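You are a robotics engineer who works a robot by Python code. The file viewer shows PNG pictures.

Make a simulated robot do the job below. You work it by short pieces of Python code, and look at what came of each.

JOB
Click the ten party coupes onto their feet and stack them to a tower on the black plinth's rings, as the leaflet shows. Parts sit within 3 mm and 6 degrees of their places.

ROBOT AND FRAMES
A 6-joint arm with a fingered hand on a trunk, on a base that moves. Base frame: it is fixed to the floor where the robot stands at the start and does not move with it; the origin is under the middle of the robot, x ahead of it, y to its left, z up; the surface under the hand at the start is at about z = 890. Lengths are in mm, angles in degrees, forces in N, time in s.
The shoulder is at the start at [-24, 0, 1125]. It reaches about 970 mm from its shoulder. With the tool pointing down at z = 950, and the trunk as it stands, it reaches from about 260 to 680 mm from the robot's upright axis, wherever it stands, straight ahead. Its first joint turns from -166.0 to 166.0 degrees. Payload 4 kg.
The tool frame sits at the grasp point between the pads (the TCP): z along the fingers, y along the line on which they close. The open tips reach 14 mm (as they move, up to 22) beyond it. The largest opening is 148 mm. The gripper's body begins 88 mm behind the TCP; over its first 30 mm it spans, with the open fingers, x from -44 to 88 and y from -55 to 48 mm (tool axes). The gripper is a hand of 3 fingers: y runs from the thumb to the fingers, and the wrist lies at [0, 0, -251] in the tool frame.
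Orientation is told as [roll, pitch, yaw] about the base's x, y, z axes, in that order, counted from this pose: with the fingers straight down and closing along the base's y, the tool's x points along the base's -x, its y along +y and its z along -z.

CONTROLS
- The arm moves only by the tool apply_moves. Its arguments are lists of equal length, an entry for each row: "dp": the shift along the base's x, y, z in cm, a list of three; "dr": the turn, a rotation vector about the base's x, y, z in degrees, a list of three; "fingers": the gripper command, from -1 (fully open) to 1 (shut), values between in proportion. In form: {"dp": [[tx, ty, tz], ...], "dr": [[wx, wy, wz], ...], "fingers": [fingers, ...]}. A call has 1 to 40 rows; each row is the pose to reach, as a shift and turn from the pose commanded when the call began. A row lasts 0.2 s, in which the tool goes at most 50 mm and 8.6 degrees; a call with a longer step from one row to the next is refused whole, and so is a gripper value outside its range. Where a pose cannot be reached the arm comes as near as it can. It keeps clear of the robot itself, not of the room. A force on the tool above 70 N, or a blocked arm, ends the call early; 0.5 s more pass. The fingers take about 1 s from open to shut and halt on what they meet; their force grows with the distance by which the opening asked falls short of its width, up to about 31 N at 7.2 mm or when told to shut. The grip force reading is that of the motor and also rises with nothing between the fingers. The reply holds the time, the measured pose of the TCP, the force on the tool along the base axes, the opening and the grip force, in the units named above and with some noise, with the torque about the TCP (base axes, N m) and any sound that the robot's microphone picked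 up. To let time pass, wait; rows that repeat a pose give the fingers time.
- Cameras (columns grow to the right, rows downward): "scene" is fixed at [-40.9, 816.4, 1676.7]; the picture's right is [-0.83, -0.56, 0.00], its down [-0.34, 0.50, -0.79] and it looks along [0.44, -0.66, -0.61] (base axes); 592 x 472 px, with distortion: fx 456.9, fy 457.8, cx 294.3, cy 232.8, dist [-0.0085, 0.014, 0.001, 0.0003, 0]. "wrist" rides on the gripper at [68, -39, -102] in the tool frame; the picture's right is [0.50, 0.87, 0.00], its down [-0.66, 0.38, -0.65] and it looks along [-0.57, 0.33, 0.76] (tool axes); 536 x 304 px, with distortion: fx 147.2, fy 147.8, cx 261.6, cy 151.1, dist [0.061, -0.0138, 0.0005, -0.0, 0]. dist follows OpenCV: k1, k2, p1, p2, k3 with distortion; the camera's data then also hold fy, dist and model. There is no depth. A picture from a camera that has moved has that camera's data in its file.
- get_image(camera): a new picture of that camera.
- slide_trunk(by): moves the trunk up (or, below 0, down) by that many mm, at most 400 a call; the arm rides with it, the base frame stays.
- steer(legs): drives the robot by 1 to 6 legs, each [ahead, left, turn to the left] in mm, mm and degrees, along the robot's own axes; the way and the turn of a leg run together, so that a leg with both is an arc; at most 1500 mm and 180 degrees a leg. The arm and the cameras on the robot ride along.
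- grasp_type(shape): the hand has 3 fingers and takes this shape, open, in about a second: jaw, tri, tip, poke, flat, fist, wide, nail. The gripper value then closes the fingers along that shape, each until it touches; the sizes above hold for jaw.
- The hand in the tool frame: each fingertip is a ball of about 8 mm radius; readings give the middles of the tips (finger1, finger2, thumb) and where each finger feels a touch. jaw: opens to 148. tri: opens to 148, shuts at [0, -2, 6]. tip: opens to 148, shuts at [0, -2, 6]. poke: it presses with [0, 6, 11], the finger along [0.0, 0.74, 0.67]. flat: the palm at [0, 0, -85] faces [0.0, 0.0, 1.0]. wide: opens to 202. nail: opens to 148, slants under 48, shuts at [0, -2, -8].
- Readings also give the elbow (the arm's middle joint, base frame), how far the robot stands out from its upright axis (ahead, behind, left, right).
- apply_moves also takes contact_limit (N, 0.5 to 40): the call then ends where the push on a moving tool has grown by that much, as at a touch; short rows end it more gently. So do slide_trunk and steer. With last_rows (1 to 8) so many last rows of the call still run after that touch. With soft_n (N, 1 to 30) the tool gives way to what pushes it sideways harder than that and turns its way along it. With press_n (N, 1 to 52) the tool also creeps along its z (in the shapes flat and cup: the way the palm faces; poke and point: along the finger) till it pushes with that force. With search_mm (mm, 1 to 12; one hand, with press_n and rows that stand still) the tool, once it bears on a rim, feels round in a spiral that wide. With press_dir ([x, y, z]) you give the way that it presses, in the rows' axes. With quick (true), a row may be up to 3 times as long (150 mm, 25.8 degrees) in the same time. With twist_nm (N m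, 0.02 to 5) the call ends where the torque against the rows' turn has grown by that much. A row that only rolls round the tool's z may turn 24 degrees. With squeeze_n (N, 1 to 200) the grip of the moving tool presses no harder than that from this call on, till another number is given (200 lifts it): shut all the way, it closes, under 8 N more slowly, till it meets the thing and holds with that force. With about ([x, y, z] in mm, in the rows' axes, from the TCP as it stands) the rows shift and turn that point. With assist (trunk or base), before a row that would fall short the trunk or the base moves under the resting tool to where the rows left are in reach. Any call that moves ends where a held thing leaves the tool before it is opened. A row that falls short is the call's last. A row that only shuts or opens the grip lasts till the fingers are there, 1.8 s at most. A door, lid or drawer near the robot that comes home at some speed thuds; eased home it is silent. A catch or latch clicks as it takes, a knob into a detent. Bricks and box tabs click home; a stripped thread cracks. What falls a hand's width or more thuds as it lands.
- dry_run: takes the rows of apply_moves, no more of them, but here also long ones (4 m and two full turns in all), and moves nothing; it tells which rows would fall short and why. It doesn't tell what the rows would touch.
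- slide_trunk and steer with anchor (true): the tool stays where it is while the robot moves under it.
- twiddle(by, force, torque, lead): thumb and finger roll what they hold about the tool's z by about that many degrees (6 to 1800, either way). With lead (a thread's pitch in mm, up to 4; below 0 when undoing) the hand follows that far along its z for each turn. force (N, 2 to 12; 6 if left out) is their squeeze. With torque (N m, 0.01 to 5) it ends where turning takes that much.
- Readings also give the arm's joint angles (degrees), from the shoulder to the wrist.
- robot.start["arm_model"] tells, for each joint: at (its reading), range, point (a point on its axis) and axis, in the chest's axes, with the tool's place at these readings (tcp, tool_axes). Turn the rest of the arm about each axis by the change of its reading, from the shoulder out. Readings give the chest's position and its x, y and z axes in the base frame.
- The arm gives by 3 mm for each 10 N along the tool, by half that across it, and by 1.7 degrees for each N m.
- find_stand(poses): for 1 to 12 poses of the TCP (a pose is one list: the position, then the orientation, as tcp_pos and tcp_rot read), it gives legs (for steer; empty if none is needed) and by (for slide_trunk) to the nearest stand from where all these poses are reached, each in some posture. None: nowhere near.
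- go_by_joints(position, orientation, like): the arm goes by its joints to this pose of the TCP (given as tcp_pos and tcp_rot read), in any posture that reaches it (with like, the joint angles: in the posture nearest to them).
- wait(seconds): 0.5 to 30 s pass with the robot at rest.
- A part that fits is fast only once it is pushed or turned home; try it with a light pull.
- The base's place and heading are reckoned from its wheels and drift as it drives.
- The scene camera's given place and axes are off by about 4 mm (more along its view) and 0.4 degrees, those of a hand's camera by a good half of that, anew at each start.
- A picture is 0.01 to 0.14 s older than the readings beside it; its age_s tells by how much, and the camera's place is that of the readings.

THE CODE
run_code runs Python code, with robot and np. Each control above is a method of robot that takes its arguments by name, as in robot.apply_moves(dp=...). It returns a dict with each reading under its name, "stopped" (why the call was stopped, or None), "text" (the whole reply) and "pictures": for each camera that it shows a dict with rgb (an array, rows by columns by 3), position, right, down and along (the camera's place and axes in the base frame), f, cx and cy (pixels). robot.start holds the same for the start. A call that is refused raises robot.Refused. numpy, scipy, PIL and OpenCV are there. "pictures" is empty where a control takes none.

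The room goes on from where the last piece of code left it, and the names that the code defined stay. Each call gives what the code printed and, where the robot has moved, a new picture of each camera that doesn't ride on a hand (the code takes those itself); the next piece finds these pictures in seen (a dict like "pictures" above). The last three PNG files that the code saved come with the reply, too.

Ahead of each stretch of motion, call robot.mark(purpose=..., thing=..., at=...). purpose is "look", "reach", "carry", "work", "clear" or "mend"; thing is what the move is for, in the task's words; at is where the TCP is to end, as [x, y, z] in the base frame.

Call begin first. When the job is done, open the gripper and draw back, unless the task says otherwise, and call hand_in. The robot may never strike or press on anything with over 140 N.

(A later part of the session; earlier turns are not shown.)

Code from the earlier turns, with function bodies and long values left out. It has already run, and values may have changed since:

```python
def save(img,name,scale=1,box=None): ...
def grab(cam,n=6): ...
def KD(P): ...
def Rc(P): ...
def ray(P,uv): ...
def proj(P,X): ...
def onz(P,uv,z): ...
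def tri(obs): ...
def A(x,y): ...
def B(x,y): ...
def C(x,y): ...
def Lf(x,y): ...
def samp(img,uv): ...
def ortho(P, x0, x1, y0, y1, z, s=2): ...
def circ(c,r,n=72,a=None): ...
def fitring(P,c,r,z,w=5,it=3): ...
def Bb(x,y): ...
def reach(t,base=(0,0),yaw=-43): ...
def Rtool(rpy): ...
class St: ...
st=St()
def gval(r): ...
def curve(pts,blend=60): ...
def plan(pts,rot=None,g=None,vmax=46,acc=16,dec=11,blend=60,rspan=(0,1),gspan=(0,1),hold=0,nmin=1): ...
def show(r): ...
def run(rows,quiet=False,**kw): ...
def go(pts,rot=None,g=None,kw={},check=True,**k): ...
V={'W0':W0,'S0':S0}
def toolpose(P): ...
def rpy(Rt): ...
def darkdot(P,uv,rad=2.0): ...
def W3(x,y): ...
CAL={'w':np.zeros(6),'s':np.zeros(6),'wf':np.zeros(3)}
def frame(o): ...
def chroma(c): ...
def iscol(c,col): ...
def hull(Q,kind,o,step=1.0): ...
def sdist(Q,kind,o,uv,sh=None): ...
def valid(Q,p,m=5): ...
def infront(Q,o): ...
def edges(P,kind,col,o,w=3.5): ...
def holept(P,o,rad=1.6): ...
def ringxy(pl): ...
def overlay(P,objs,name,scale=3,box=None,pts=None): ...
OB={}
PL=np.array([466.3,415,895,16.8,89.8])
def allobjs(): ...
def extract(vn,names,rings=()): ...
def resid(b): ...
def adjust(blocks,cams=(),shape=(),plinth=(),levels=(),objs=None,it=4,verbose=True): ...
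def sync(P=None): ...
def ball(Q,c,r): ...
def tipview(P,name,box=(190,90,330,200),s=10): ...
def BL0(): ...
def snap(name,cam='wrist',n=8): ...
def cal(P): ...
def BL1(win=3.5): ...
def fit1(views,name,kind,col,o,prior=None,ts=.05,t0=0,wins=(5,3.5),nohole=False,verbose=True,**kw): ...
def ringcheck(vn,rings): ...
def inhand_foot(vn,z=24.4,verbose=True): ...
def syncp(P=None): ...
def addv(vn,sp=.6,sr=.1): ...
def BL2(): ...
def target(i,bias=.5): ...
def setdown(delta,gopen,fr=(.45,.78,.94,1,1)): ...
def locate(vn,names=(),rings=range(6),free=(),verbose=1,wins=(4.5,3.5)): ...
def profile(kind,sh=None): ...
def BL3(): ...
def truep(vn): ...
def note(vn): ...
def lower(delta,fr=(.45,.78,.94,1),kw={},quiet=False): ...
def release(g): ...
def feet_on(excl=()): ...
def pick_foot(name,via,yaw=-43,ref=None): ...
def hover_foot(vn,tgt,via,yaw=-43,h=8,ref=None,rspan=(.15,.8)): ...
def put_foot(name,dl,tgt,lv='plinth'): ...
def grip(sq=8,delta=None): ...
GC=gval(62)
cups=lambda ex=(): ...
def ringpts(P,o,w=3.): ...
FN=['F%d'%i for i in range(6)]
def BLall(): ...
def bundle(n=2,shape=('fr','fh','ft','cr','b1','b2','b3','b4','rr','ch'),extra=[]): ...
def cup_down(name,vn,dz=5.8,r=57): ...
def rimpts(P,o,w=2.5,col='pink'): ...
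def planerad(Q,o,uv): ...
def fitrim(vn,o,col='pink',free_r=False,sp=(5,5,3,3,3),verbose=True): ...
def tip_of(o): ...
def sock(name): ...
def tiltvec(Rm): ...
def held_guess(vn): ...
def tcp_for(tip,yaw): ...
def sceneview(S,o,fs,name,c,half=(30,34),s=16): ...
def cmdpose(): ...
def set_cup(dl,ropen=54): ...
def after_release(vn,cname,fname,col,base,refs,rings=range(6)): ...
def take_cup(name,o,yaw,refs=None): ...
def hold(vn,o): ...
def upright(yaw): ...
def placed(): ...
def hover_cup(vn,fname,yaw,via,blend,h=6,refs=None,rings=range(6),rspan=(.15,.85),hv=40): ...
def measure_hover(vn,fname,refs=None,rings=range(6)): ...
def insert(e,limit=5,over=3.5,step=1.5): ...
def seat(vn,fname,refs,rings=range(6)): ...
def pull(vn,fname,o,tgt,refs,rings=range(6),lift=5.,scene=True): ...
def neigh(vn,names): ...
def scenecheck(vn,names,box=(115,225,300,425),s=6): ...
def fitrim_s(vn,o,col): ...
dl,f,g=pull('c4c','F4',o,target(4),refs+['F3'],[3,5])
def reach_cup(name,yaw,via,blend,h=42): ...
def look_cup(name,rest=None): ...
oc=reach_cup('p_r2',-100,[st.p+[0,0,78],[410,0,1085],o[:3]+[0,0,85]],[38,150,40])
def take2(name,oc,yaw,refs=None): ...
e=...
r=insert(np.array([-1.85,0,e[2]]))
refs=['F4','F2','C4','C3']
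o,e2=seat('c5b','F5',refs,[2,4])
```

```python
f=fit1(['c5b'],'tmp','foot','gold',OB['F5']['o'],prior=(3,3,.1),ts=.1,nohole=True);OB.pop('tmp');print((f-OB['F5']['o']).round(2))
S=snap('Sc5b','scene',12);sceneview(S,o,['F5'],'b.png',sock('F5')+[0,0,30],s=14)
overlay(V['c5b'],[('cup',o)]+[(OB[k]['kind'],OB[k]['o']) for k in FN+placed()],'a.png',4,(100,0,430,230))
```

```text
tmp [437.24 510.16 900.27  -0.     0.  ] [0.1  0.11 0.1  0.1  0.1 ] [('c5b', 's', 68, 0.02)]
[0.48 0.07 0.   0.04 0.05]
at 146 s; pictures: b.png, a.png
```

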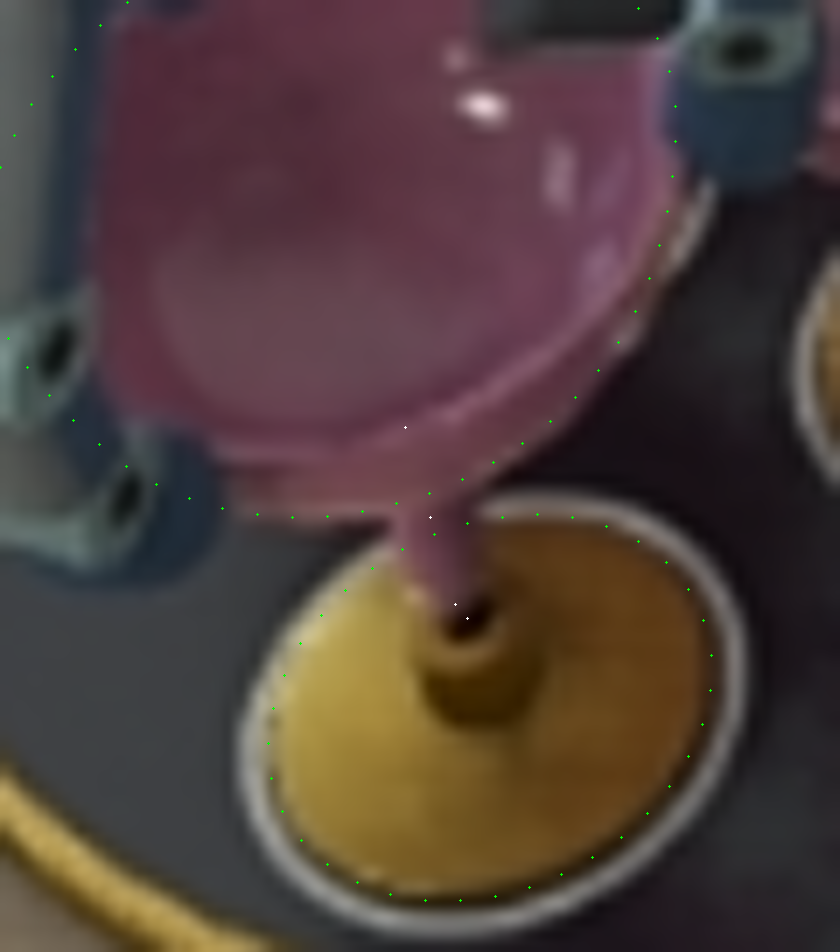

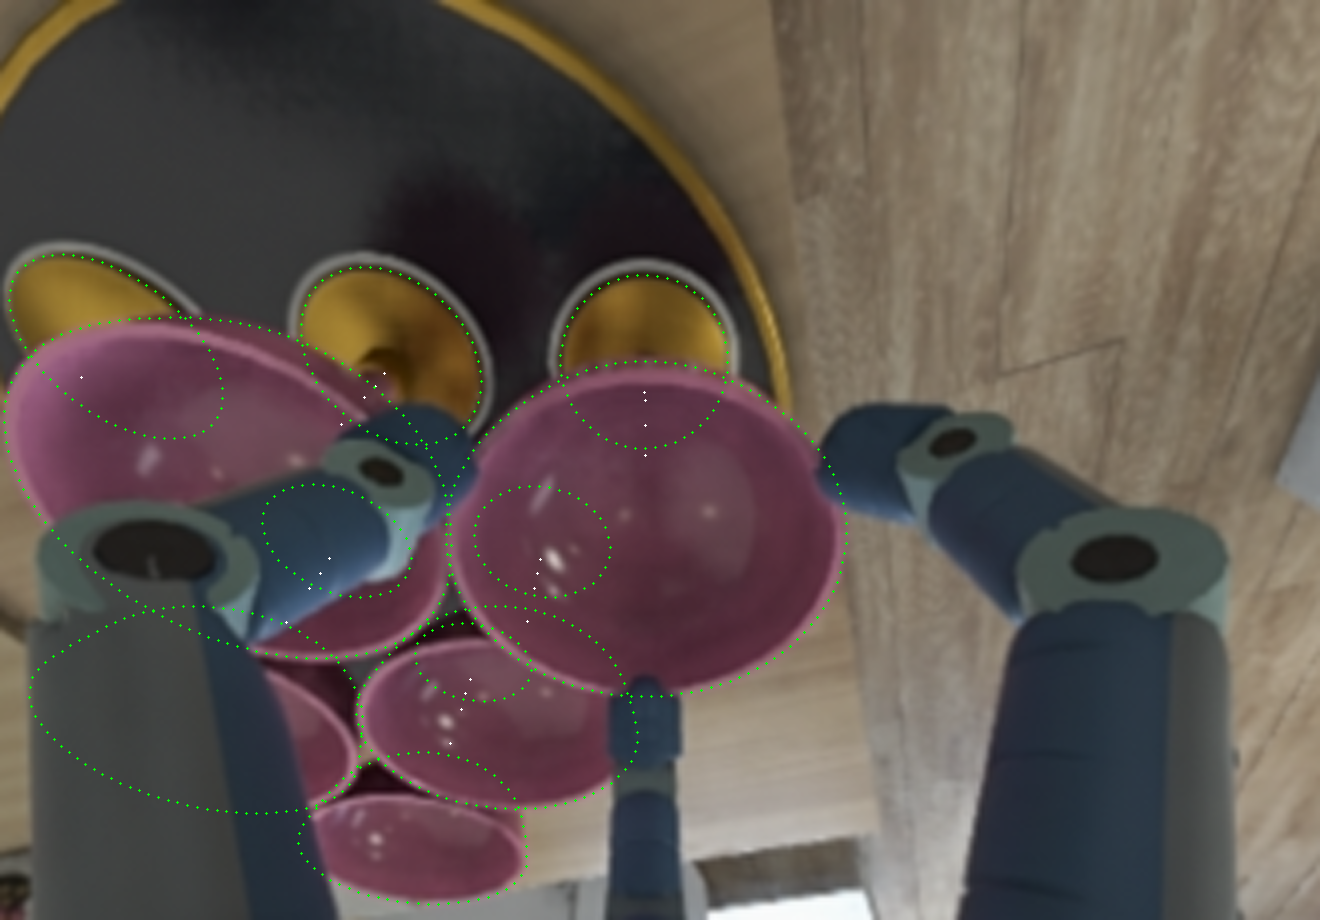

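```python
robot.mark(purpose='mend',thing='pink coupe',at=[437,510,1018])
run(dict(dp=[[0,0,.14],[-.2,.03,.16]],dr=[[0,0,0]]*2,fingers=[1,1]))
e=measure_hover('c5c','F5',refs+['F5'],[2,4,5])
```

```text
t 147.1 tcp [436.3, 511.6, 1018.3] [0.5, -0.1, -43.2] F [0.1, 0.1, -0.7] T [-0.05, -0.03, 0.03] w 78.0 11.7 tips [[41.2, 22.8, 6.5], [-40.6, 22.9, 6.3], [0.7, -46.7, 6.0]] base [67.5, -8.0, -0.2] stop None
   > touch: [[35.3, 21.2, 6.1], [-37.6, 21.4, 5.9], [0.1, -42.5, 5.5]]
   > joints allow a turn about the tool's z of: [160.0, -180.0]
   cmd [ 437.   510.2 1018.9] err [-0.7  1.4 -0.6]
v_c5c [ 0.4   1.35 -1.    0.09 -0.06 -0.  ] [0.19 0.19 0.11 0.04 0.04 0.03]
c5c cmd [ 437.   510.2 1018.9] true-cmd [-0.87  0.52 -0.48] cam-cmd [-1.32  0.23 -2.12] rpy [  0.36  -0.15 -43.11] [  0.38   0.1  -43.21]
rim c5c [ 436.01  510.65 1016.4    -0.13   -0.22] 40.47 155 0.098
tip-socket [-0.4   0.35  1.35] [-0.63  0.58  1.45]
at 147 s; pictures: scene, a.png, b.png
```

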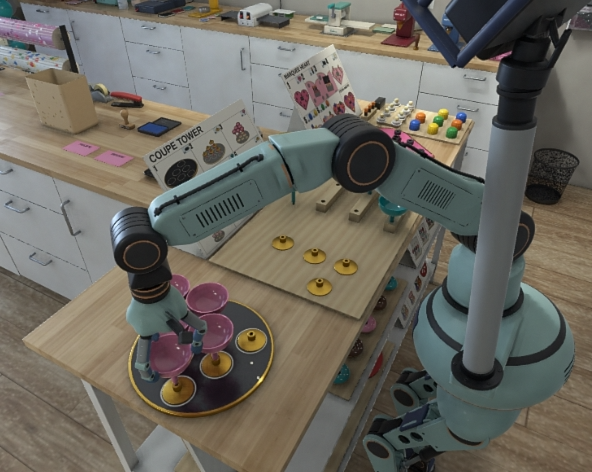

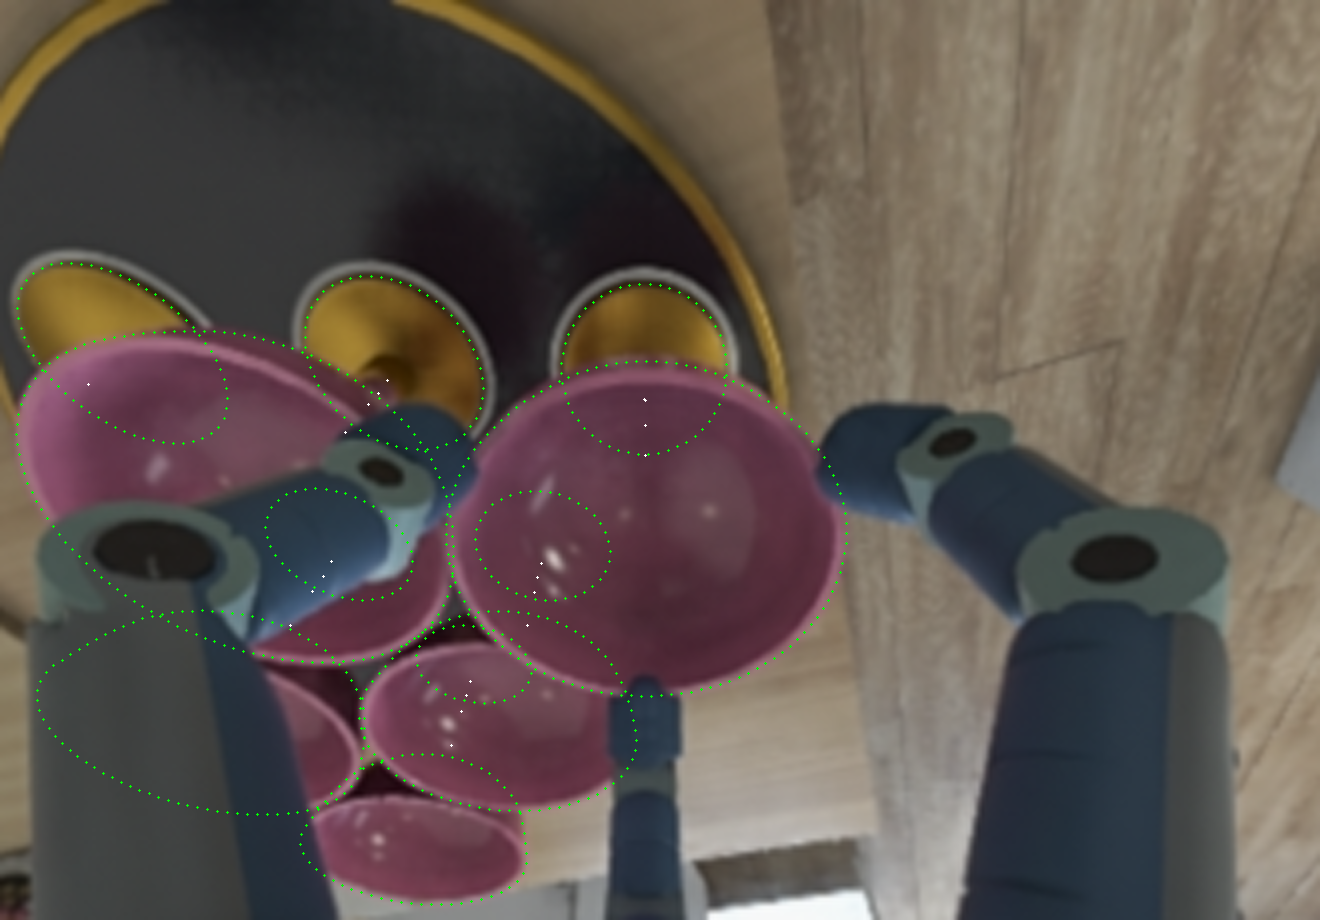

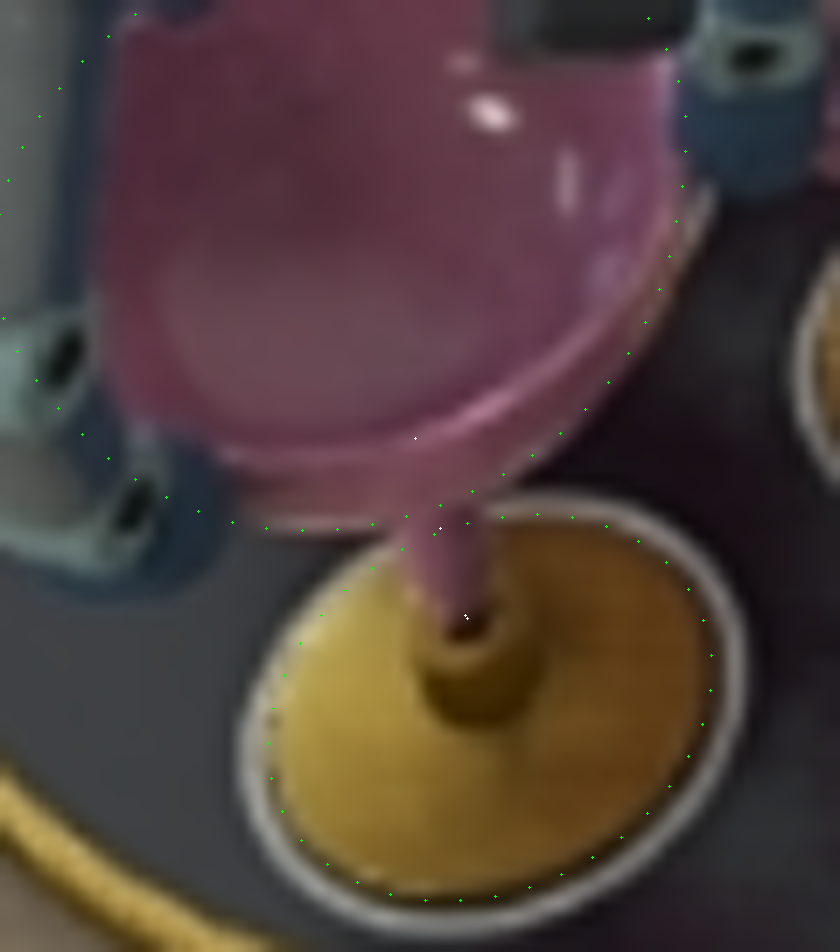

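```python
def insert(e,limit=5,over=3.5,step=1.5):
    assert np.abs(e[:2]).max()<4 and .5<e[2]<11,e
    total=e[2]+10.4+over;robot.mark(purpose='work',thing=st.col+' coupe',at=(st.p-[e[0],e[1],e[2]+10.4]).round(0).tolist())
    a=e[2]-1.5
    zs=[a*.4,a*.75,a] if a>3 else ([a*.6,a] if a>.5 else [])
    a=zs[-1] if zs else 0;n=int(np.ceil((total-a)/step));zs+=list(a+(total-a)*np.arange(1,n+1)/n)
    rows=dict(dp=[[*(-e[:2]/10*min(1,(i+1)/(2 if e[2]>4.5 else 1))),-z/10] for i,z in enumerate(zs)],dr=[[0,0,0]]*len(zs),fingers=[1]*len(zs))
    r=run(rows,contact_limit=limit)
    if r['stopped']:
        t=np.array(robot.dry_run(dp=[[0,0,0]],dr=[[0,0,0]],fingers=[1])['fingertips at the last pose, as now bent (base frame)'])
        st.p[2]=t[:,2].mean()+np.array(r['fingertips'])[:,2].mean();print('cmd z now',st.p[2])
    return r
MERR=np.array([-.8,-.05])
def shrink(e,vn,k=.6):
    cur=(truep(vn)-st.p)[:2];e=e.copy();e[:2]+=k*(MERR-cur);print('aim',e.round(2));return e
r=insert(np.array([-.45,.1,e[2]]))
o,e2=seat('c5d','F5',refs,[2,4])
assert 'snap' in r['text'] and e2[2]<-9.3
dl,f,g=pull('c5e','F5',o,target(5),refs,[2,4])
```

```text
t 150.1 tcp [438.2, 511.3, 1005.5] [0.5, 0.0, -43.2] F [-1.3, -1.1, 1.8] T [-0.04, 0.01, 0.03] w 78.0 11.9 tips [[39.9, 24.0, 6.3], [-40.6, 22.9, 6.3], [0.7, -46.7, 6.0]] base [67.5, -8.0, -0.2] stop stopped in row 11: the force on the tool changed by as much as was asked; the commanded pose now lies on the row's line, as far along as the tool got
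   > touch: [[35.5, 20.5, 6.2], [-36.9, 20.5, 5.6], [-0.2, -42.0, 5.6]]
   > joints allow a turn about the tool's z of: [160.0, -180.0]
   > heard: snap
   > stopped in row 11: the force on the tool changed by as much as was asked; the commanded pose now lies on the row's line, as far along as the tool got
   cmd [ 437.5  510.1 1003.6] err [0.7 1.2 1.9]
cmd z now 1005.5333333333334
c5d cmd [ 437.5  510.1 1005.5] true-cmd [-0.06  0.26  1.19] cam-cmd [-0.51  0.28  0.78] rpy [  0.38  -0.1  -43.18] [  0.39   0.13 -43.22]
rim c5d [ 437.39  510.32 1004.88    0.01    0.07] 40.47 154 0.133
seat tip-socket [  0.51   0.25 -10.17]
t 151.2 tcp [436.9, 510.2, 1010.1] [0.5, -0.1, -43.2] F [-0.2, -0.3, -0.4] T [0.0, 0.0, -0.01] w 77.9 11.7 tips [[39.9, 24.0, 6.3], [-40.6, 22.9, 6.3], [0.7, -46.7, 6.0]] base [67.5, -8.0, -0.2] stop None
   > touch: [[35.7, 20.5, 5.9], [-37.4, 20.6, 5.9], [-0.3, -42.4, 5.9]]
   > joints allow a turn about the tool's z of: [160.0, -180.0]
   cmd [ 436.9  510.1 1010.5] err [ 0.   0.1 -0.4]
c5e cmd [ 436.9  510.1 1010.5] true-cmd [-0.25  1.03  0.36] cam-cmd [-0.49  0.92 -0.33] rpy [  0.41  -0.15 -43.17] [  0.44   0.08 -43.23]
rim c5e [ 436.67  510.98 1009.      0.38   -0.07] 40.47 156 0.105
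tmp [437.41 511.34 903.67   0.36  -0.19] [0.15 0.11 0.43 0.28 0.28] [('c5e', 's', 60, 0.06), ('Sc5e', 's', 81, 0.23)]
foot-target [0.74 1.05 3.77] model [0.12 1.39 4.49]
at 151 s; pictures: scene, b.png, a.png
```

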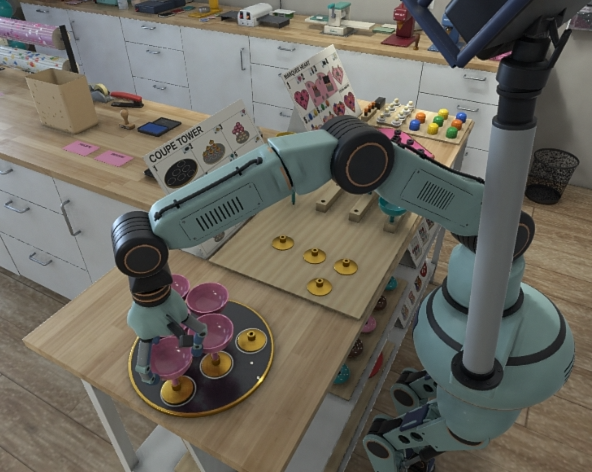

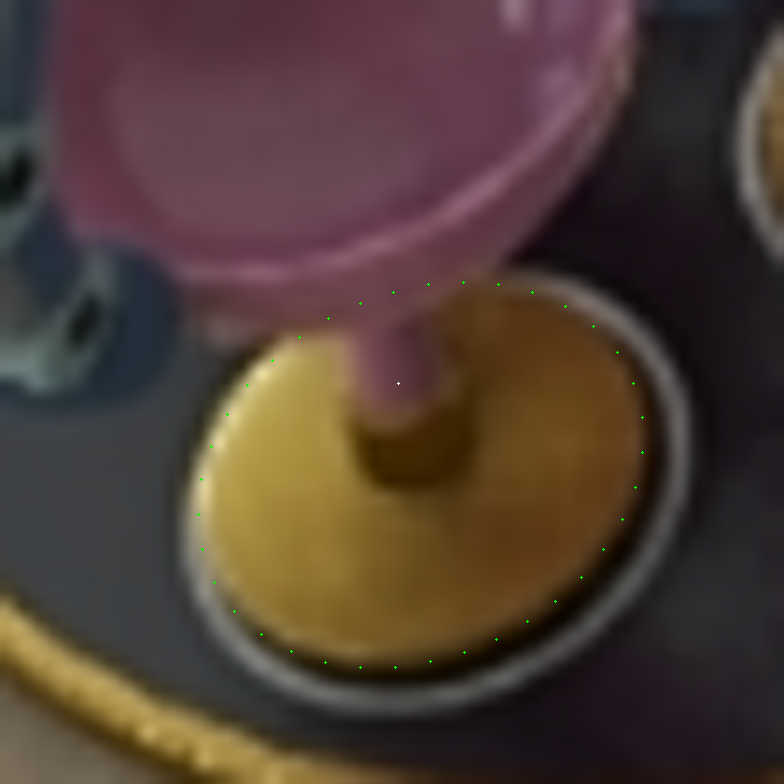

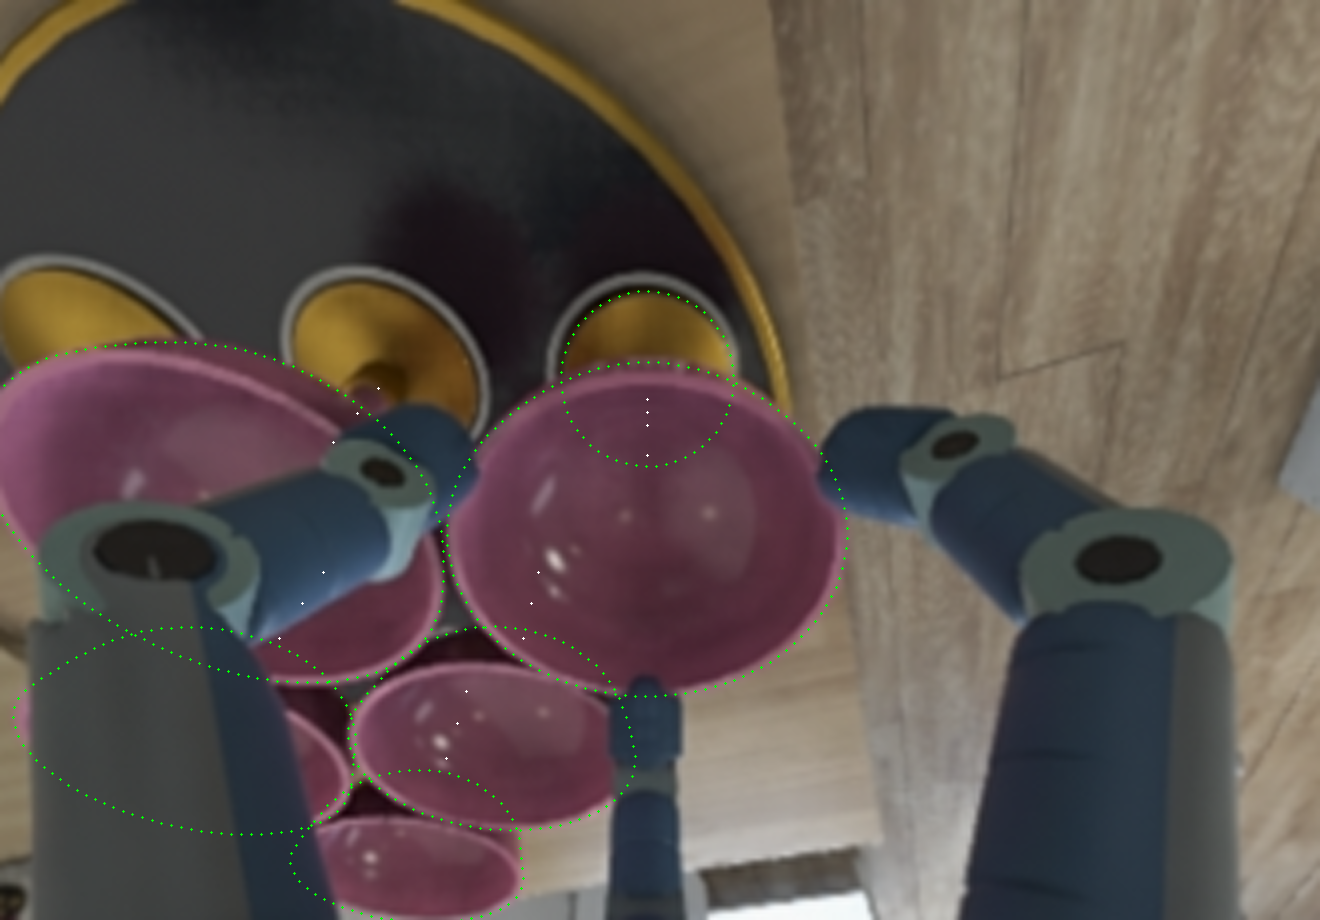

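```python
set_cup(np.array([-.2,-.6,dl[2]-.2]),52.3)
o=after_release('c5f','C5','F5','pink',target(5),refs,[2,4]);print('rim-ring',(o[:3]-ringxy(PL)[5]).round(2))
o=OB['p_m3']['o']
oc=reach_cup('p_m3',-15,[st.p+[0,0,78],[450,0,1085],o[:3]+[0,0,85]],[38,150,40])
scenecheck('S4',placed()+FN)
```

```text
t 152.8 tcp [435.9, 510.0, 1006.1] [0.5, -0.1, -43.2] F [0.2, 0.7, -0.2] T [0.01, -0.01, 0.01] w 87.5 0.2 tips [[45.3, 26.2, 5.9], [-45.8, 26.3, 5.8], [-0.3, -51.9, 6.2]] base [67.5, -8.0, -0.2] stop None
   > joints allow a turn about the tool's z of: [160.0, -180.0]
   cmd [ 436.7  509.5 1005.8] err [-0.8  0.5  0.3]
c5f cmd [ 436.7  509.5 1005.8] true-cmd [0.1  0.32 0.9 ] cam-cmd [-0.5   0.89 -0.43] rpy [  0.42  -0.14 -43.22] [  0.43   0.16 -43.23]
rim c5f [ 437.27  510.26 1004.88    0.06    0.25] 40.47 175 0.116
rim-ring [  0.45   0.45 104.97]
t 158.3 tcp [433.3, -385.8, 1036.3] [0.1, 0.0, -15.1] F [-0.1, 0.1, 0.1] T [0.02, 0.02, -0.04] w 107.2 0.1 tips [[53.2, 31.2, 5.3], [-53.9, 30.7, 6.1], [0.0, -62.3, 6.6]] base [67.5, -8.0, -0.2] stop None
   > joints allow a turn about the tool's z of: [290.0, -40.0]
   cmd [ 434.4 -386.9 1035.7] err [-1.1  1.1  0.6]
p_m3_h cmd [ 434.4 -386.9 1035.7] true-cmd [-1.65 -0.47  0.04] cam-cmd [-1.6  -0.14 -0.12] rpy [  0.2   -0.23 -14.98] [  0.09   0.04 -15.14]
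rim p_m3_h [ 433.75 -388.92  994.61   -0.46    0.3 ] 40.47 175 0.107
tmp [ 433.13 -389.13  995.52    0.02    0.05] [0.13 0.11 0.3  0.26 0.27] [('p_m3_h', 's', 244, 0.16)]
map [ 434.4  -386.89  993.73   -0.4     0.2 ]
at 158 s; pictures: scene, a.png, b.png
```

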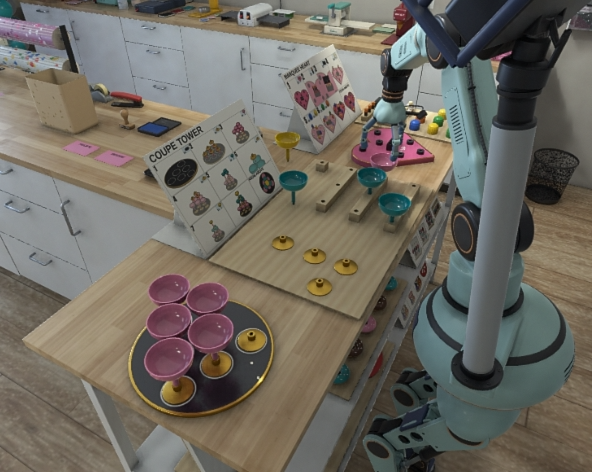

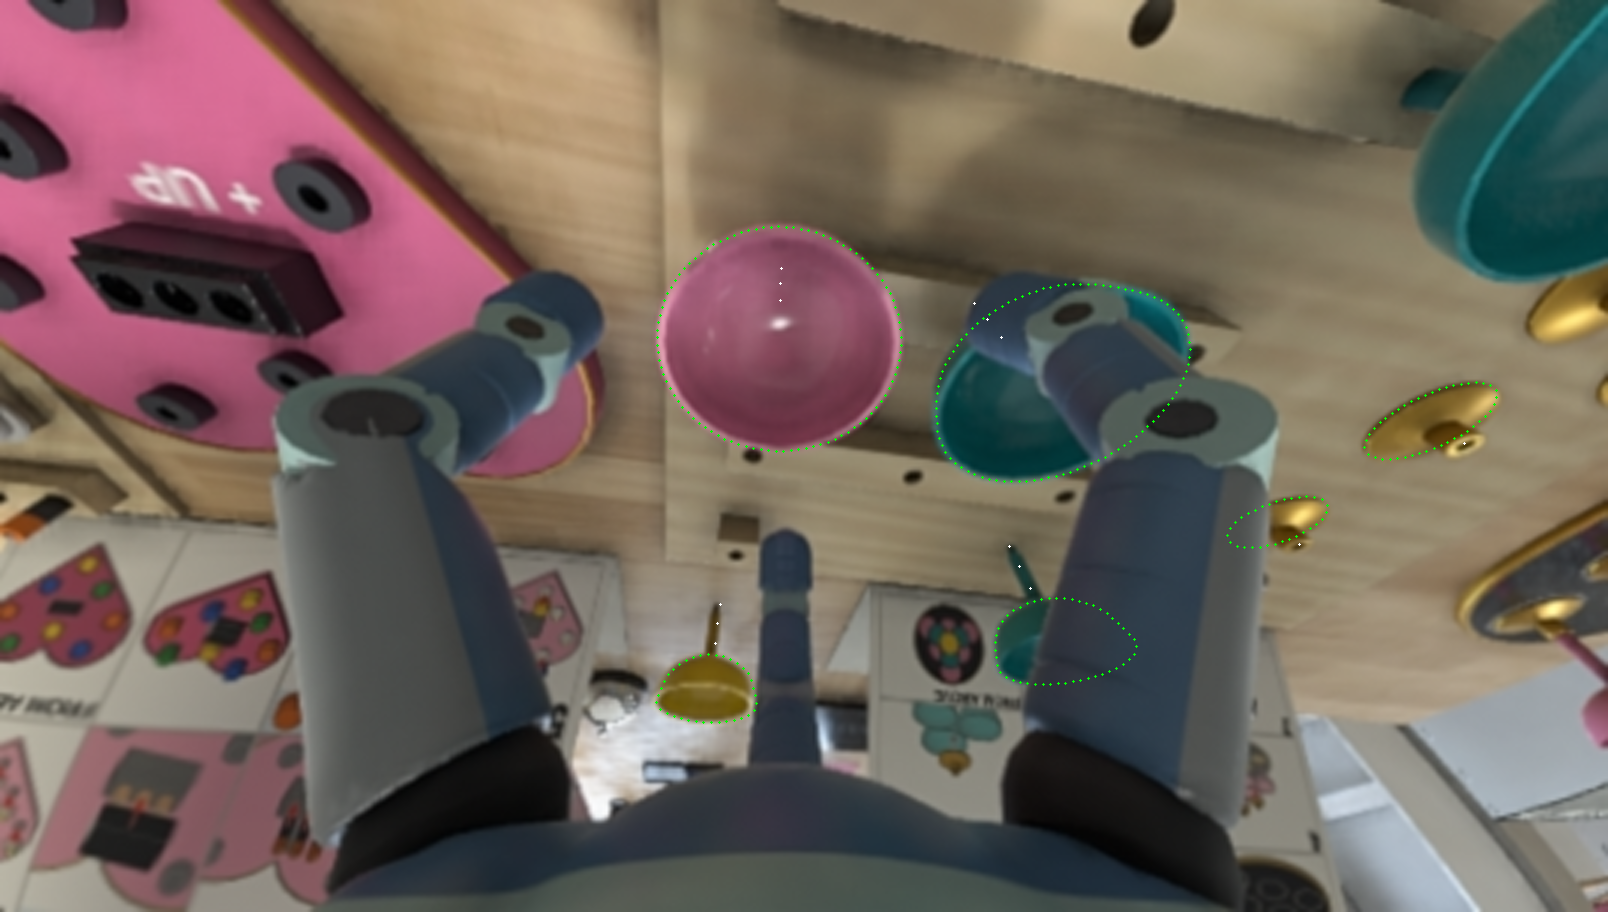

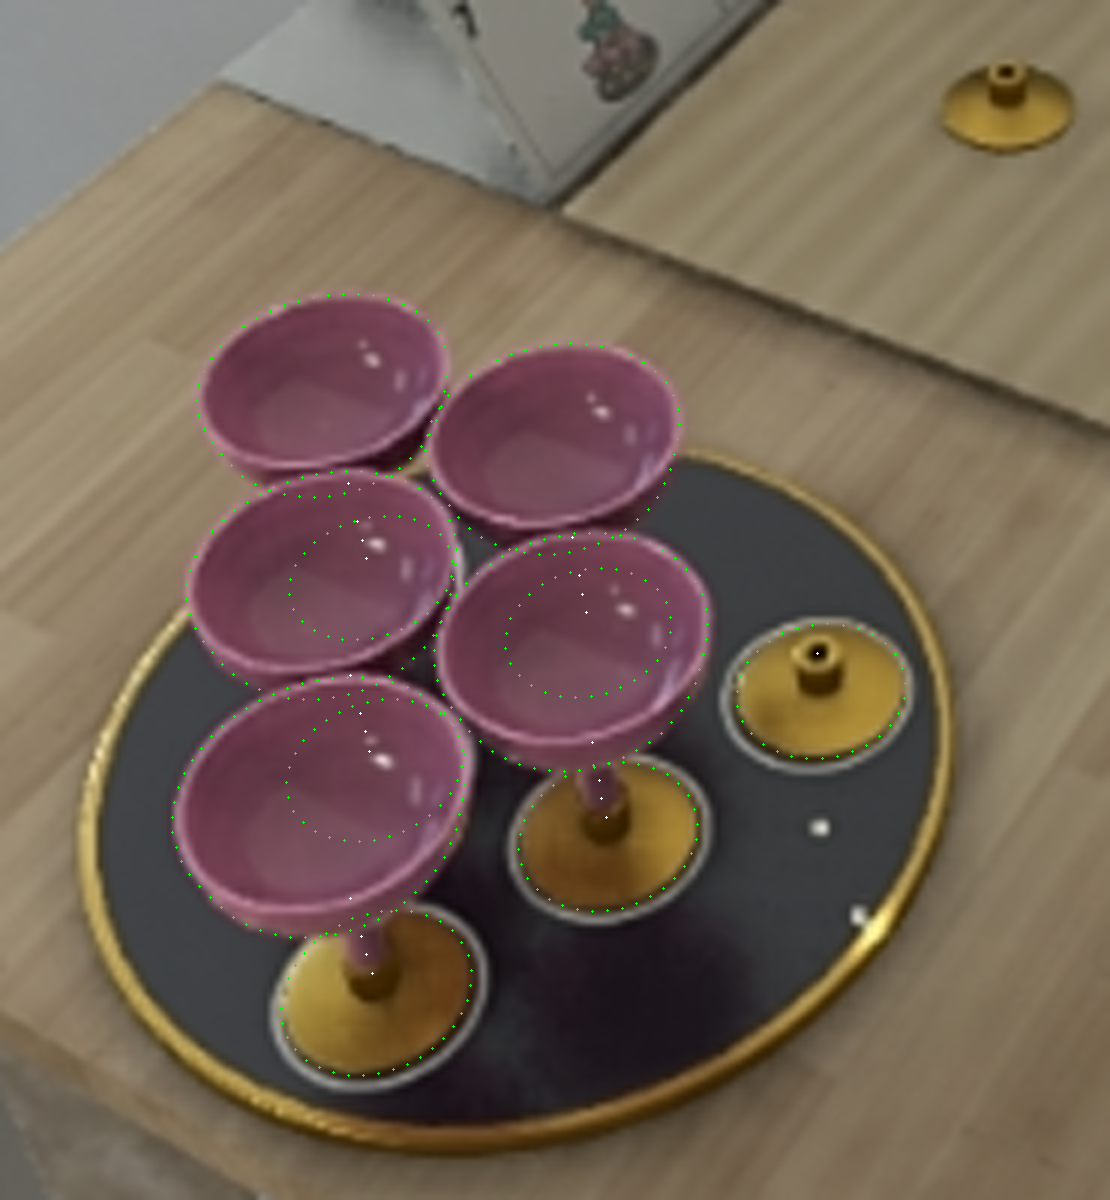

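```python
oc=np.array([433.4,-389.0,994.6,0,0])
take2('p_m3',oc,-15)
def hover_cup(vn,fname,yaw,via,blend,h=4.5,refs=None,rings=range(6),rspan=(.15,.85),hv=40):
    rot=upright(yaw);tp=sock(fname)+[0,0,h]-Rtool(rot)@st.htip-[*MERR,0]
    robot.mark(purpose='carry',thing=st.col+' coupe',at=tp.round(0).tolist())
    go(via+[tp+[0,0,hv],tp],rot=rot,rspan=rspan,blend=blend,acc=11,dec=7)
    return measure_hover(vn,fname,refs,rings)
refs=['F4','F5','C4','C5','C1']
e=hover_cup('c2a','F2',-43,[st.p+[0,0,125],[425,-100,1120]],[30,150,34],refs=refs+['F2'],rings=[2,4,5],hv=65)
```

```text
dl [  1.61  -1.17 -38.57]
t 161.1 tcp [436.4, -387.4, 995.9] [0.1, 0.0, -15.1] F [0.0, 0.4, 0.9] T [0.02, 0.03, 0.01] w 78.5 11.7 tips [[40.6, 24.2, 5.7], [-41.1, 24.3, 5.5], [0.0, -47.2, 5.7]] base [67.5, -8.0, -0.2] stop None
   > mean force: [-0.07, 0.07, 0.0]
   > touch: [[35.7, 22.3, 6.1], [-36.8, 20.8, 6.0], [0.2, -42.2, 5.7]]
   > joints allow a turn about the tool's z of: [290.0, -40.0]
   cmd [ 436.  -388.1  997.2] err [ 0.4  0.7 -1.3]
p_m3_g cmd [ 436.  -388.1  997.2] true-cmd [-0.4  -0.62 -1.31] cam-cmd [ 0.54 -1.19 -0.73] rpy [  0.26  -0.41 -14.82] [  0.06  -0.07 -15.07]
rim p_m3_g [ 435.16 -388.22  994.83    0.85    0.63] 40.47 142 0.093
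rim-tcp [-0.45  0.45 -1.02] tip moved [0.73 2.17 0.25] htip [ 2.03  1.3  94.21]
tmp [ 435.39 -387.93  995.14    0.      1.66] [0.15 0.12 0.28 0.33 0.44] [('p_m3_g', 's', 264, 0.25)]
held as [ 435.28 -388.07  995.14   -0.57    1.16]
t 166.4 tcp [393.3, 334.1, 1019.0] [0.9, -0.9, -43.1] F [-0.1, -0.1, -1.3] T [-0.01, 0.01, -0.01] w 78.2 12.1 tips [[40.3, 23.2, 6.6], [-41.1, 24.3, 5.5], [0.0, -47.2, 5.7]] base [67.5, -8.0, -0.2] stop None
   > touch: [[36.5, 20.6, 6.1], [-36.7, 20.9, 5.4], [0.2, -41.8, 6.3]]
   > joints allow a turn about the tool's z of: [160.0, -170.0]
   cmd [ 393.8  334.7 1020.3] err [-0.5 -0.6 -1.3]
v_c2a [ 0.11  0.6  -1.71  0.21 -0.19 -0.01] [0.17 0.19 0.11 0.04 0.04 0.03]
c2a cmd [ 393.8  334.7 1020.3] true-cmd [-0.15 -0.23  0.95] cam-cmd [ 0.51 -0.48 -0.73] rpy [  0.8   -1.02 -43.  ] [  0.98  -0.84 -43.02]
rim c2a [ 392.96  334.58 1019.66    0.27   -0.51] 40.47 160 0.104
tip-socket [ 0.8  -0.28  4.57] [-0.86 -0.75  4.98]
at 166 s; pictures: scene, a.png, b.png
```

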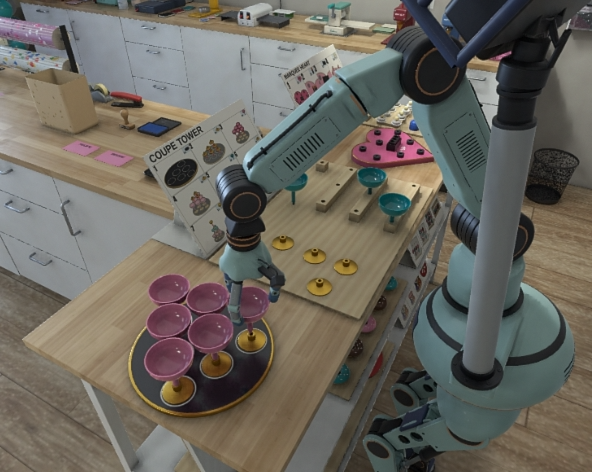

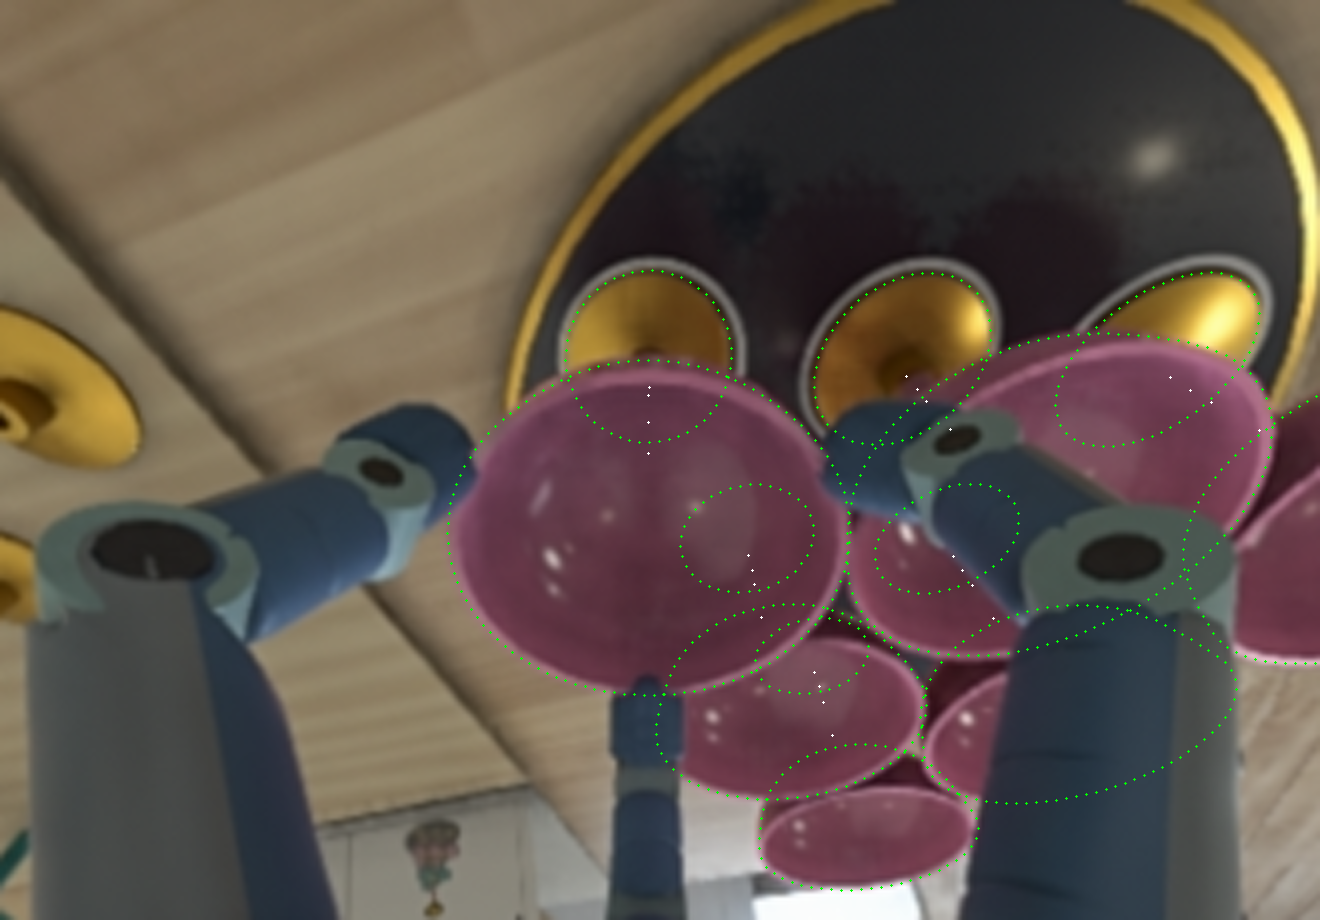

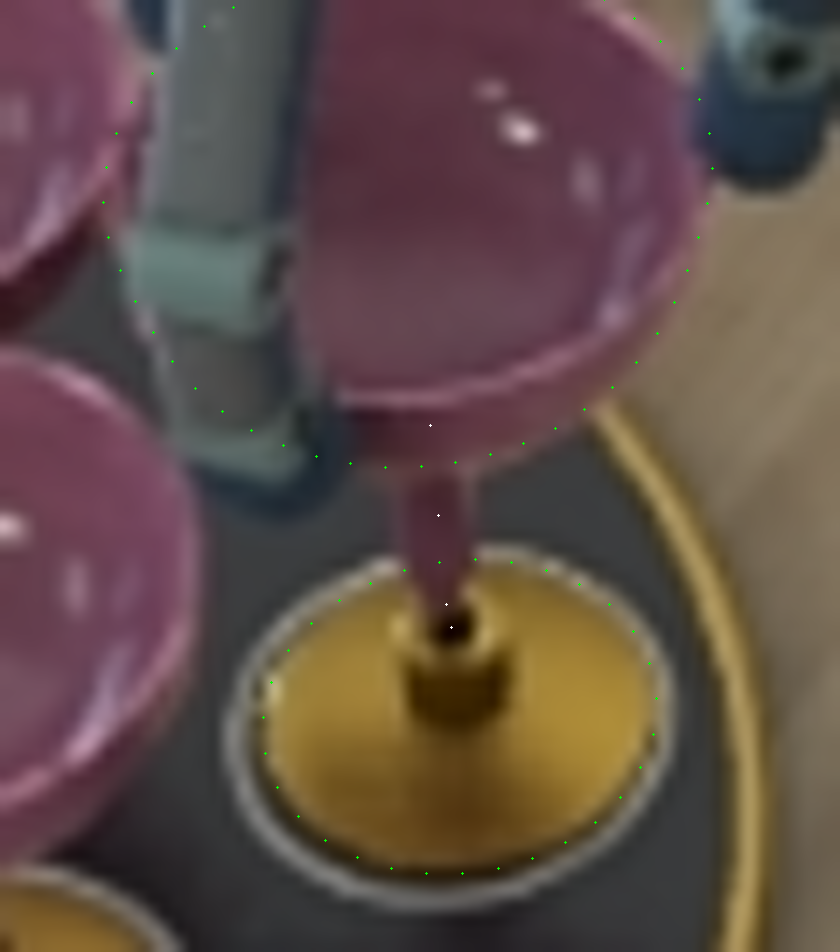

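```python
r=insert(shrink(e,'c2a',.45))
o,e2=seat('c2b','F2',refs,[4,5])
assert 'snap' in r['text'] and e2[2]<-9.3
dl,f,g=pull('c2c','F2',o,target(2),refs,[4,5])
```

```text
aim [ 0.51 -0.2   4.57]
t 169.9 tcp [391.9, 335.3, 1007.0] [0.8, -0.9, -43.1] F [0.2, 0.5, 2.1] T [-0.03, 0.01, 0.01] w 78.5 12.4 tips [[40.2, 23.2, 6.2], [-41.1, 24.3, 5.5], [0.0, -47.2, 5.7]] base [67.5, -8.0, -0.2] stop stopped in row 14: the force on the tool changed by as much as was asked; the commanded pose now lies on the row's line, as far along as the tool got
   > touch: [[35.7, 20.8, 6.3], [-37.0, 21.4, 5.2], [0.5, -42.6, 5.5]]
   > joints allow a turn about the tool's z of: [160.0, -170.0]
   > heard: snap
   > stopped in row 14: the force on the tool changed by as much as was asked; the commanded pose now lies on the row's line, as far along as the tool got
   cmd [ 393.3  334.9 1001.9] err [-1.4  0.4  5.1]
cmd z now 1004.8
c2b cmd [ 393.3  334.9 1004.8] true-cmd [-0.43  0.12  2.62] cam-cmd [-0.38 -0.57  0.96] rpy [  0.68  -1.1  -42.94] [  0.85  -0.89 -43.06]
rim c2b [ 392.58  335.07 1005.89   -0.08   -0.38] 40.47 159 0.095
seat tip-socket [ 0.21 -0.34 -9.21]
Traceback (most recent call last):
  File "code55", line 4, in <module>
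    assert 'snap' in r['text'] and e2[2]<-9.3
           ^^^^^^^^^^^^^^^^^^^^^^^^^^^^^^^^^^
AssertionError
at 170 s; pictures: scene
```

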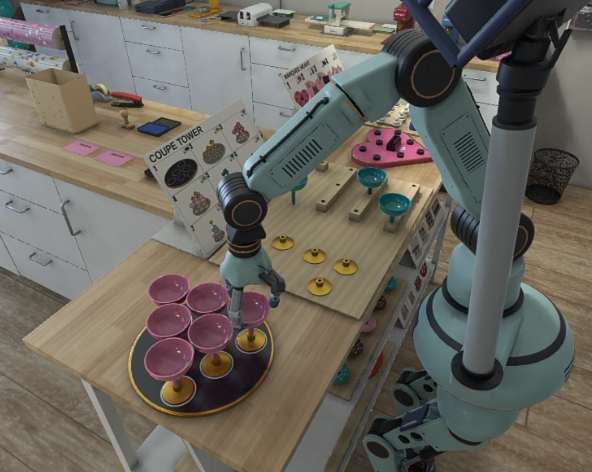

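```python
for k in ('C4','C1','C3'):
    print(k,(fitrim('c2b',OB[k]['o'],'pink',sp=(3,3,3,.3,.3),verbose=False)-OB[k]['o']).round(2))
CAL['v_c2b'][:]=0;locate('c2b',['F4','F5','fe'],rings=[2,4,5],verbose=1);o=fitrim('c2b',o);print(tip_of(o)-sock('F2'))
refs=['F4','F5']
dl,f,g=pull('c2c','F2',o,target(2),refs,[4,5])
```

```text
C4 [-0.46 -0.62  1.31  0.25  0.02]
C1 [-0.6  -0.57  0.67 -0.16  0.63]
C3 [ 0.38 -0.23  0.23 -0.12  0.44]
v_c2b [-0.04 -0.33 -0.35  0.07  0.09  0.11] [0.18 0.29 0.14 0.08 0.03 0.02]
rim c2b [ 392.46  334.9  1004.44    0.18   -0.55] 40.47 159 0.094
[  0.37886492  -0.10970376 -10.65442511]
t 170.6 tcp [393.5, 336.2, 1010.8] [0.9, -0.9, -43.1] F [0.0, 0.4, -0.8] T [0.01, -0.03, 0.01] w 78.5 12.2 tips [[40.2, 23.2, 6.2], [-41.1, 24.3, 5.5], [0.0, -47.2, 5.7]] base [67.5, -8.0, -0.2] stop None
   > touch: [[35.8, 20.2, 6.1], [-36.7, 20.8, 5.1], [-0.4, -41.8, 6.7]]
   > joints allow a turn about the tool's z of: [160.0, -170.0]
   cmd [ 393.9  335.6 1009.8] err [-0.4  0.6  1. ]
c2c cmd [ 393.9  335.6 1009.8] true-cmd [-1.09 -0.27 -0.1 ] cam-cmd [-1.61 -0.11 -1.01] rpy [  1.04  -1.09 -42.93] [  0.88  -0.74 -43.11]
rim c2c [ 393.12  335.72 1008.43    0.39   -0.63] 40.47 161 0.112
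tmp [394.58 336.71 904.93   0.33  -0.68] [0.13 0.12 0.38 0.28 0.28] [('c2c', 's', 62, 0.07), ('Sc2c', 's', 70, 0.16)]
foot-target [0.57 0.83 5.03] model [0.26 0.54 3.93]
at 171 s; pictures: scene, b.png, a.png
```

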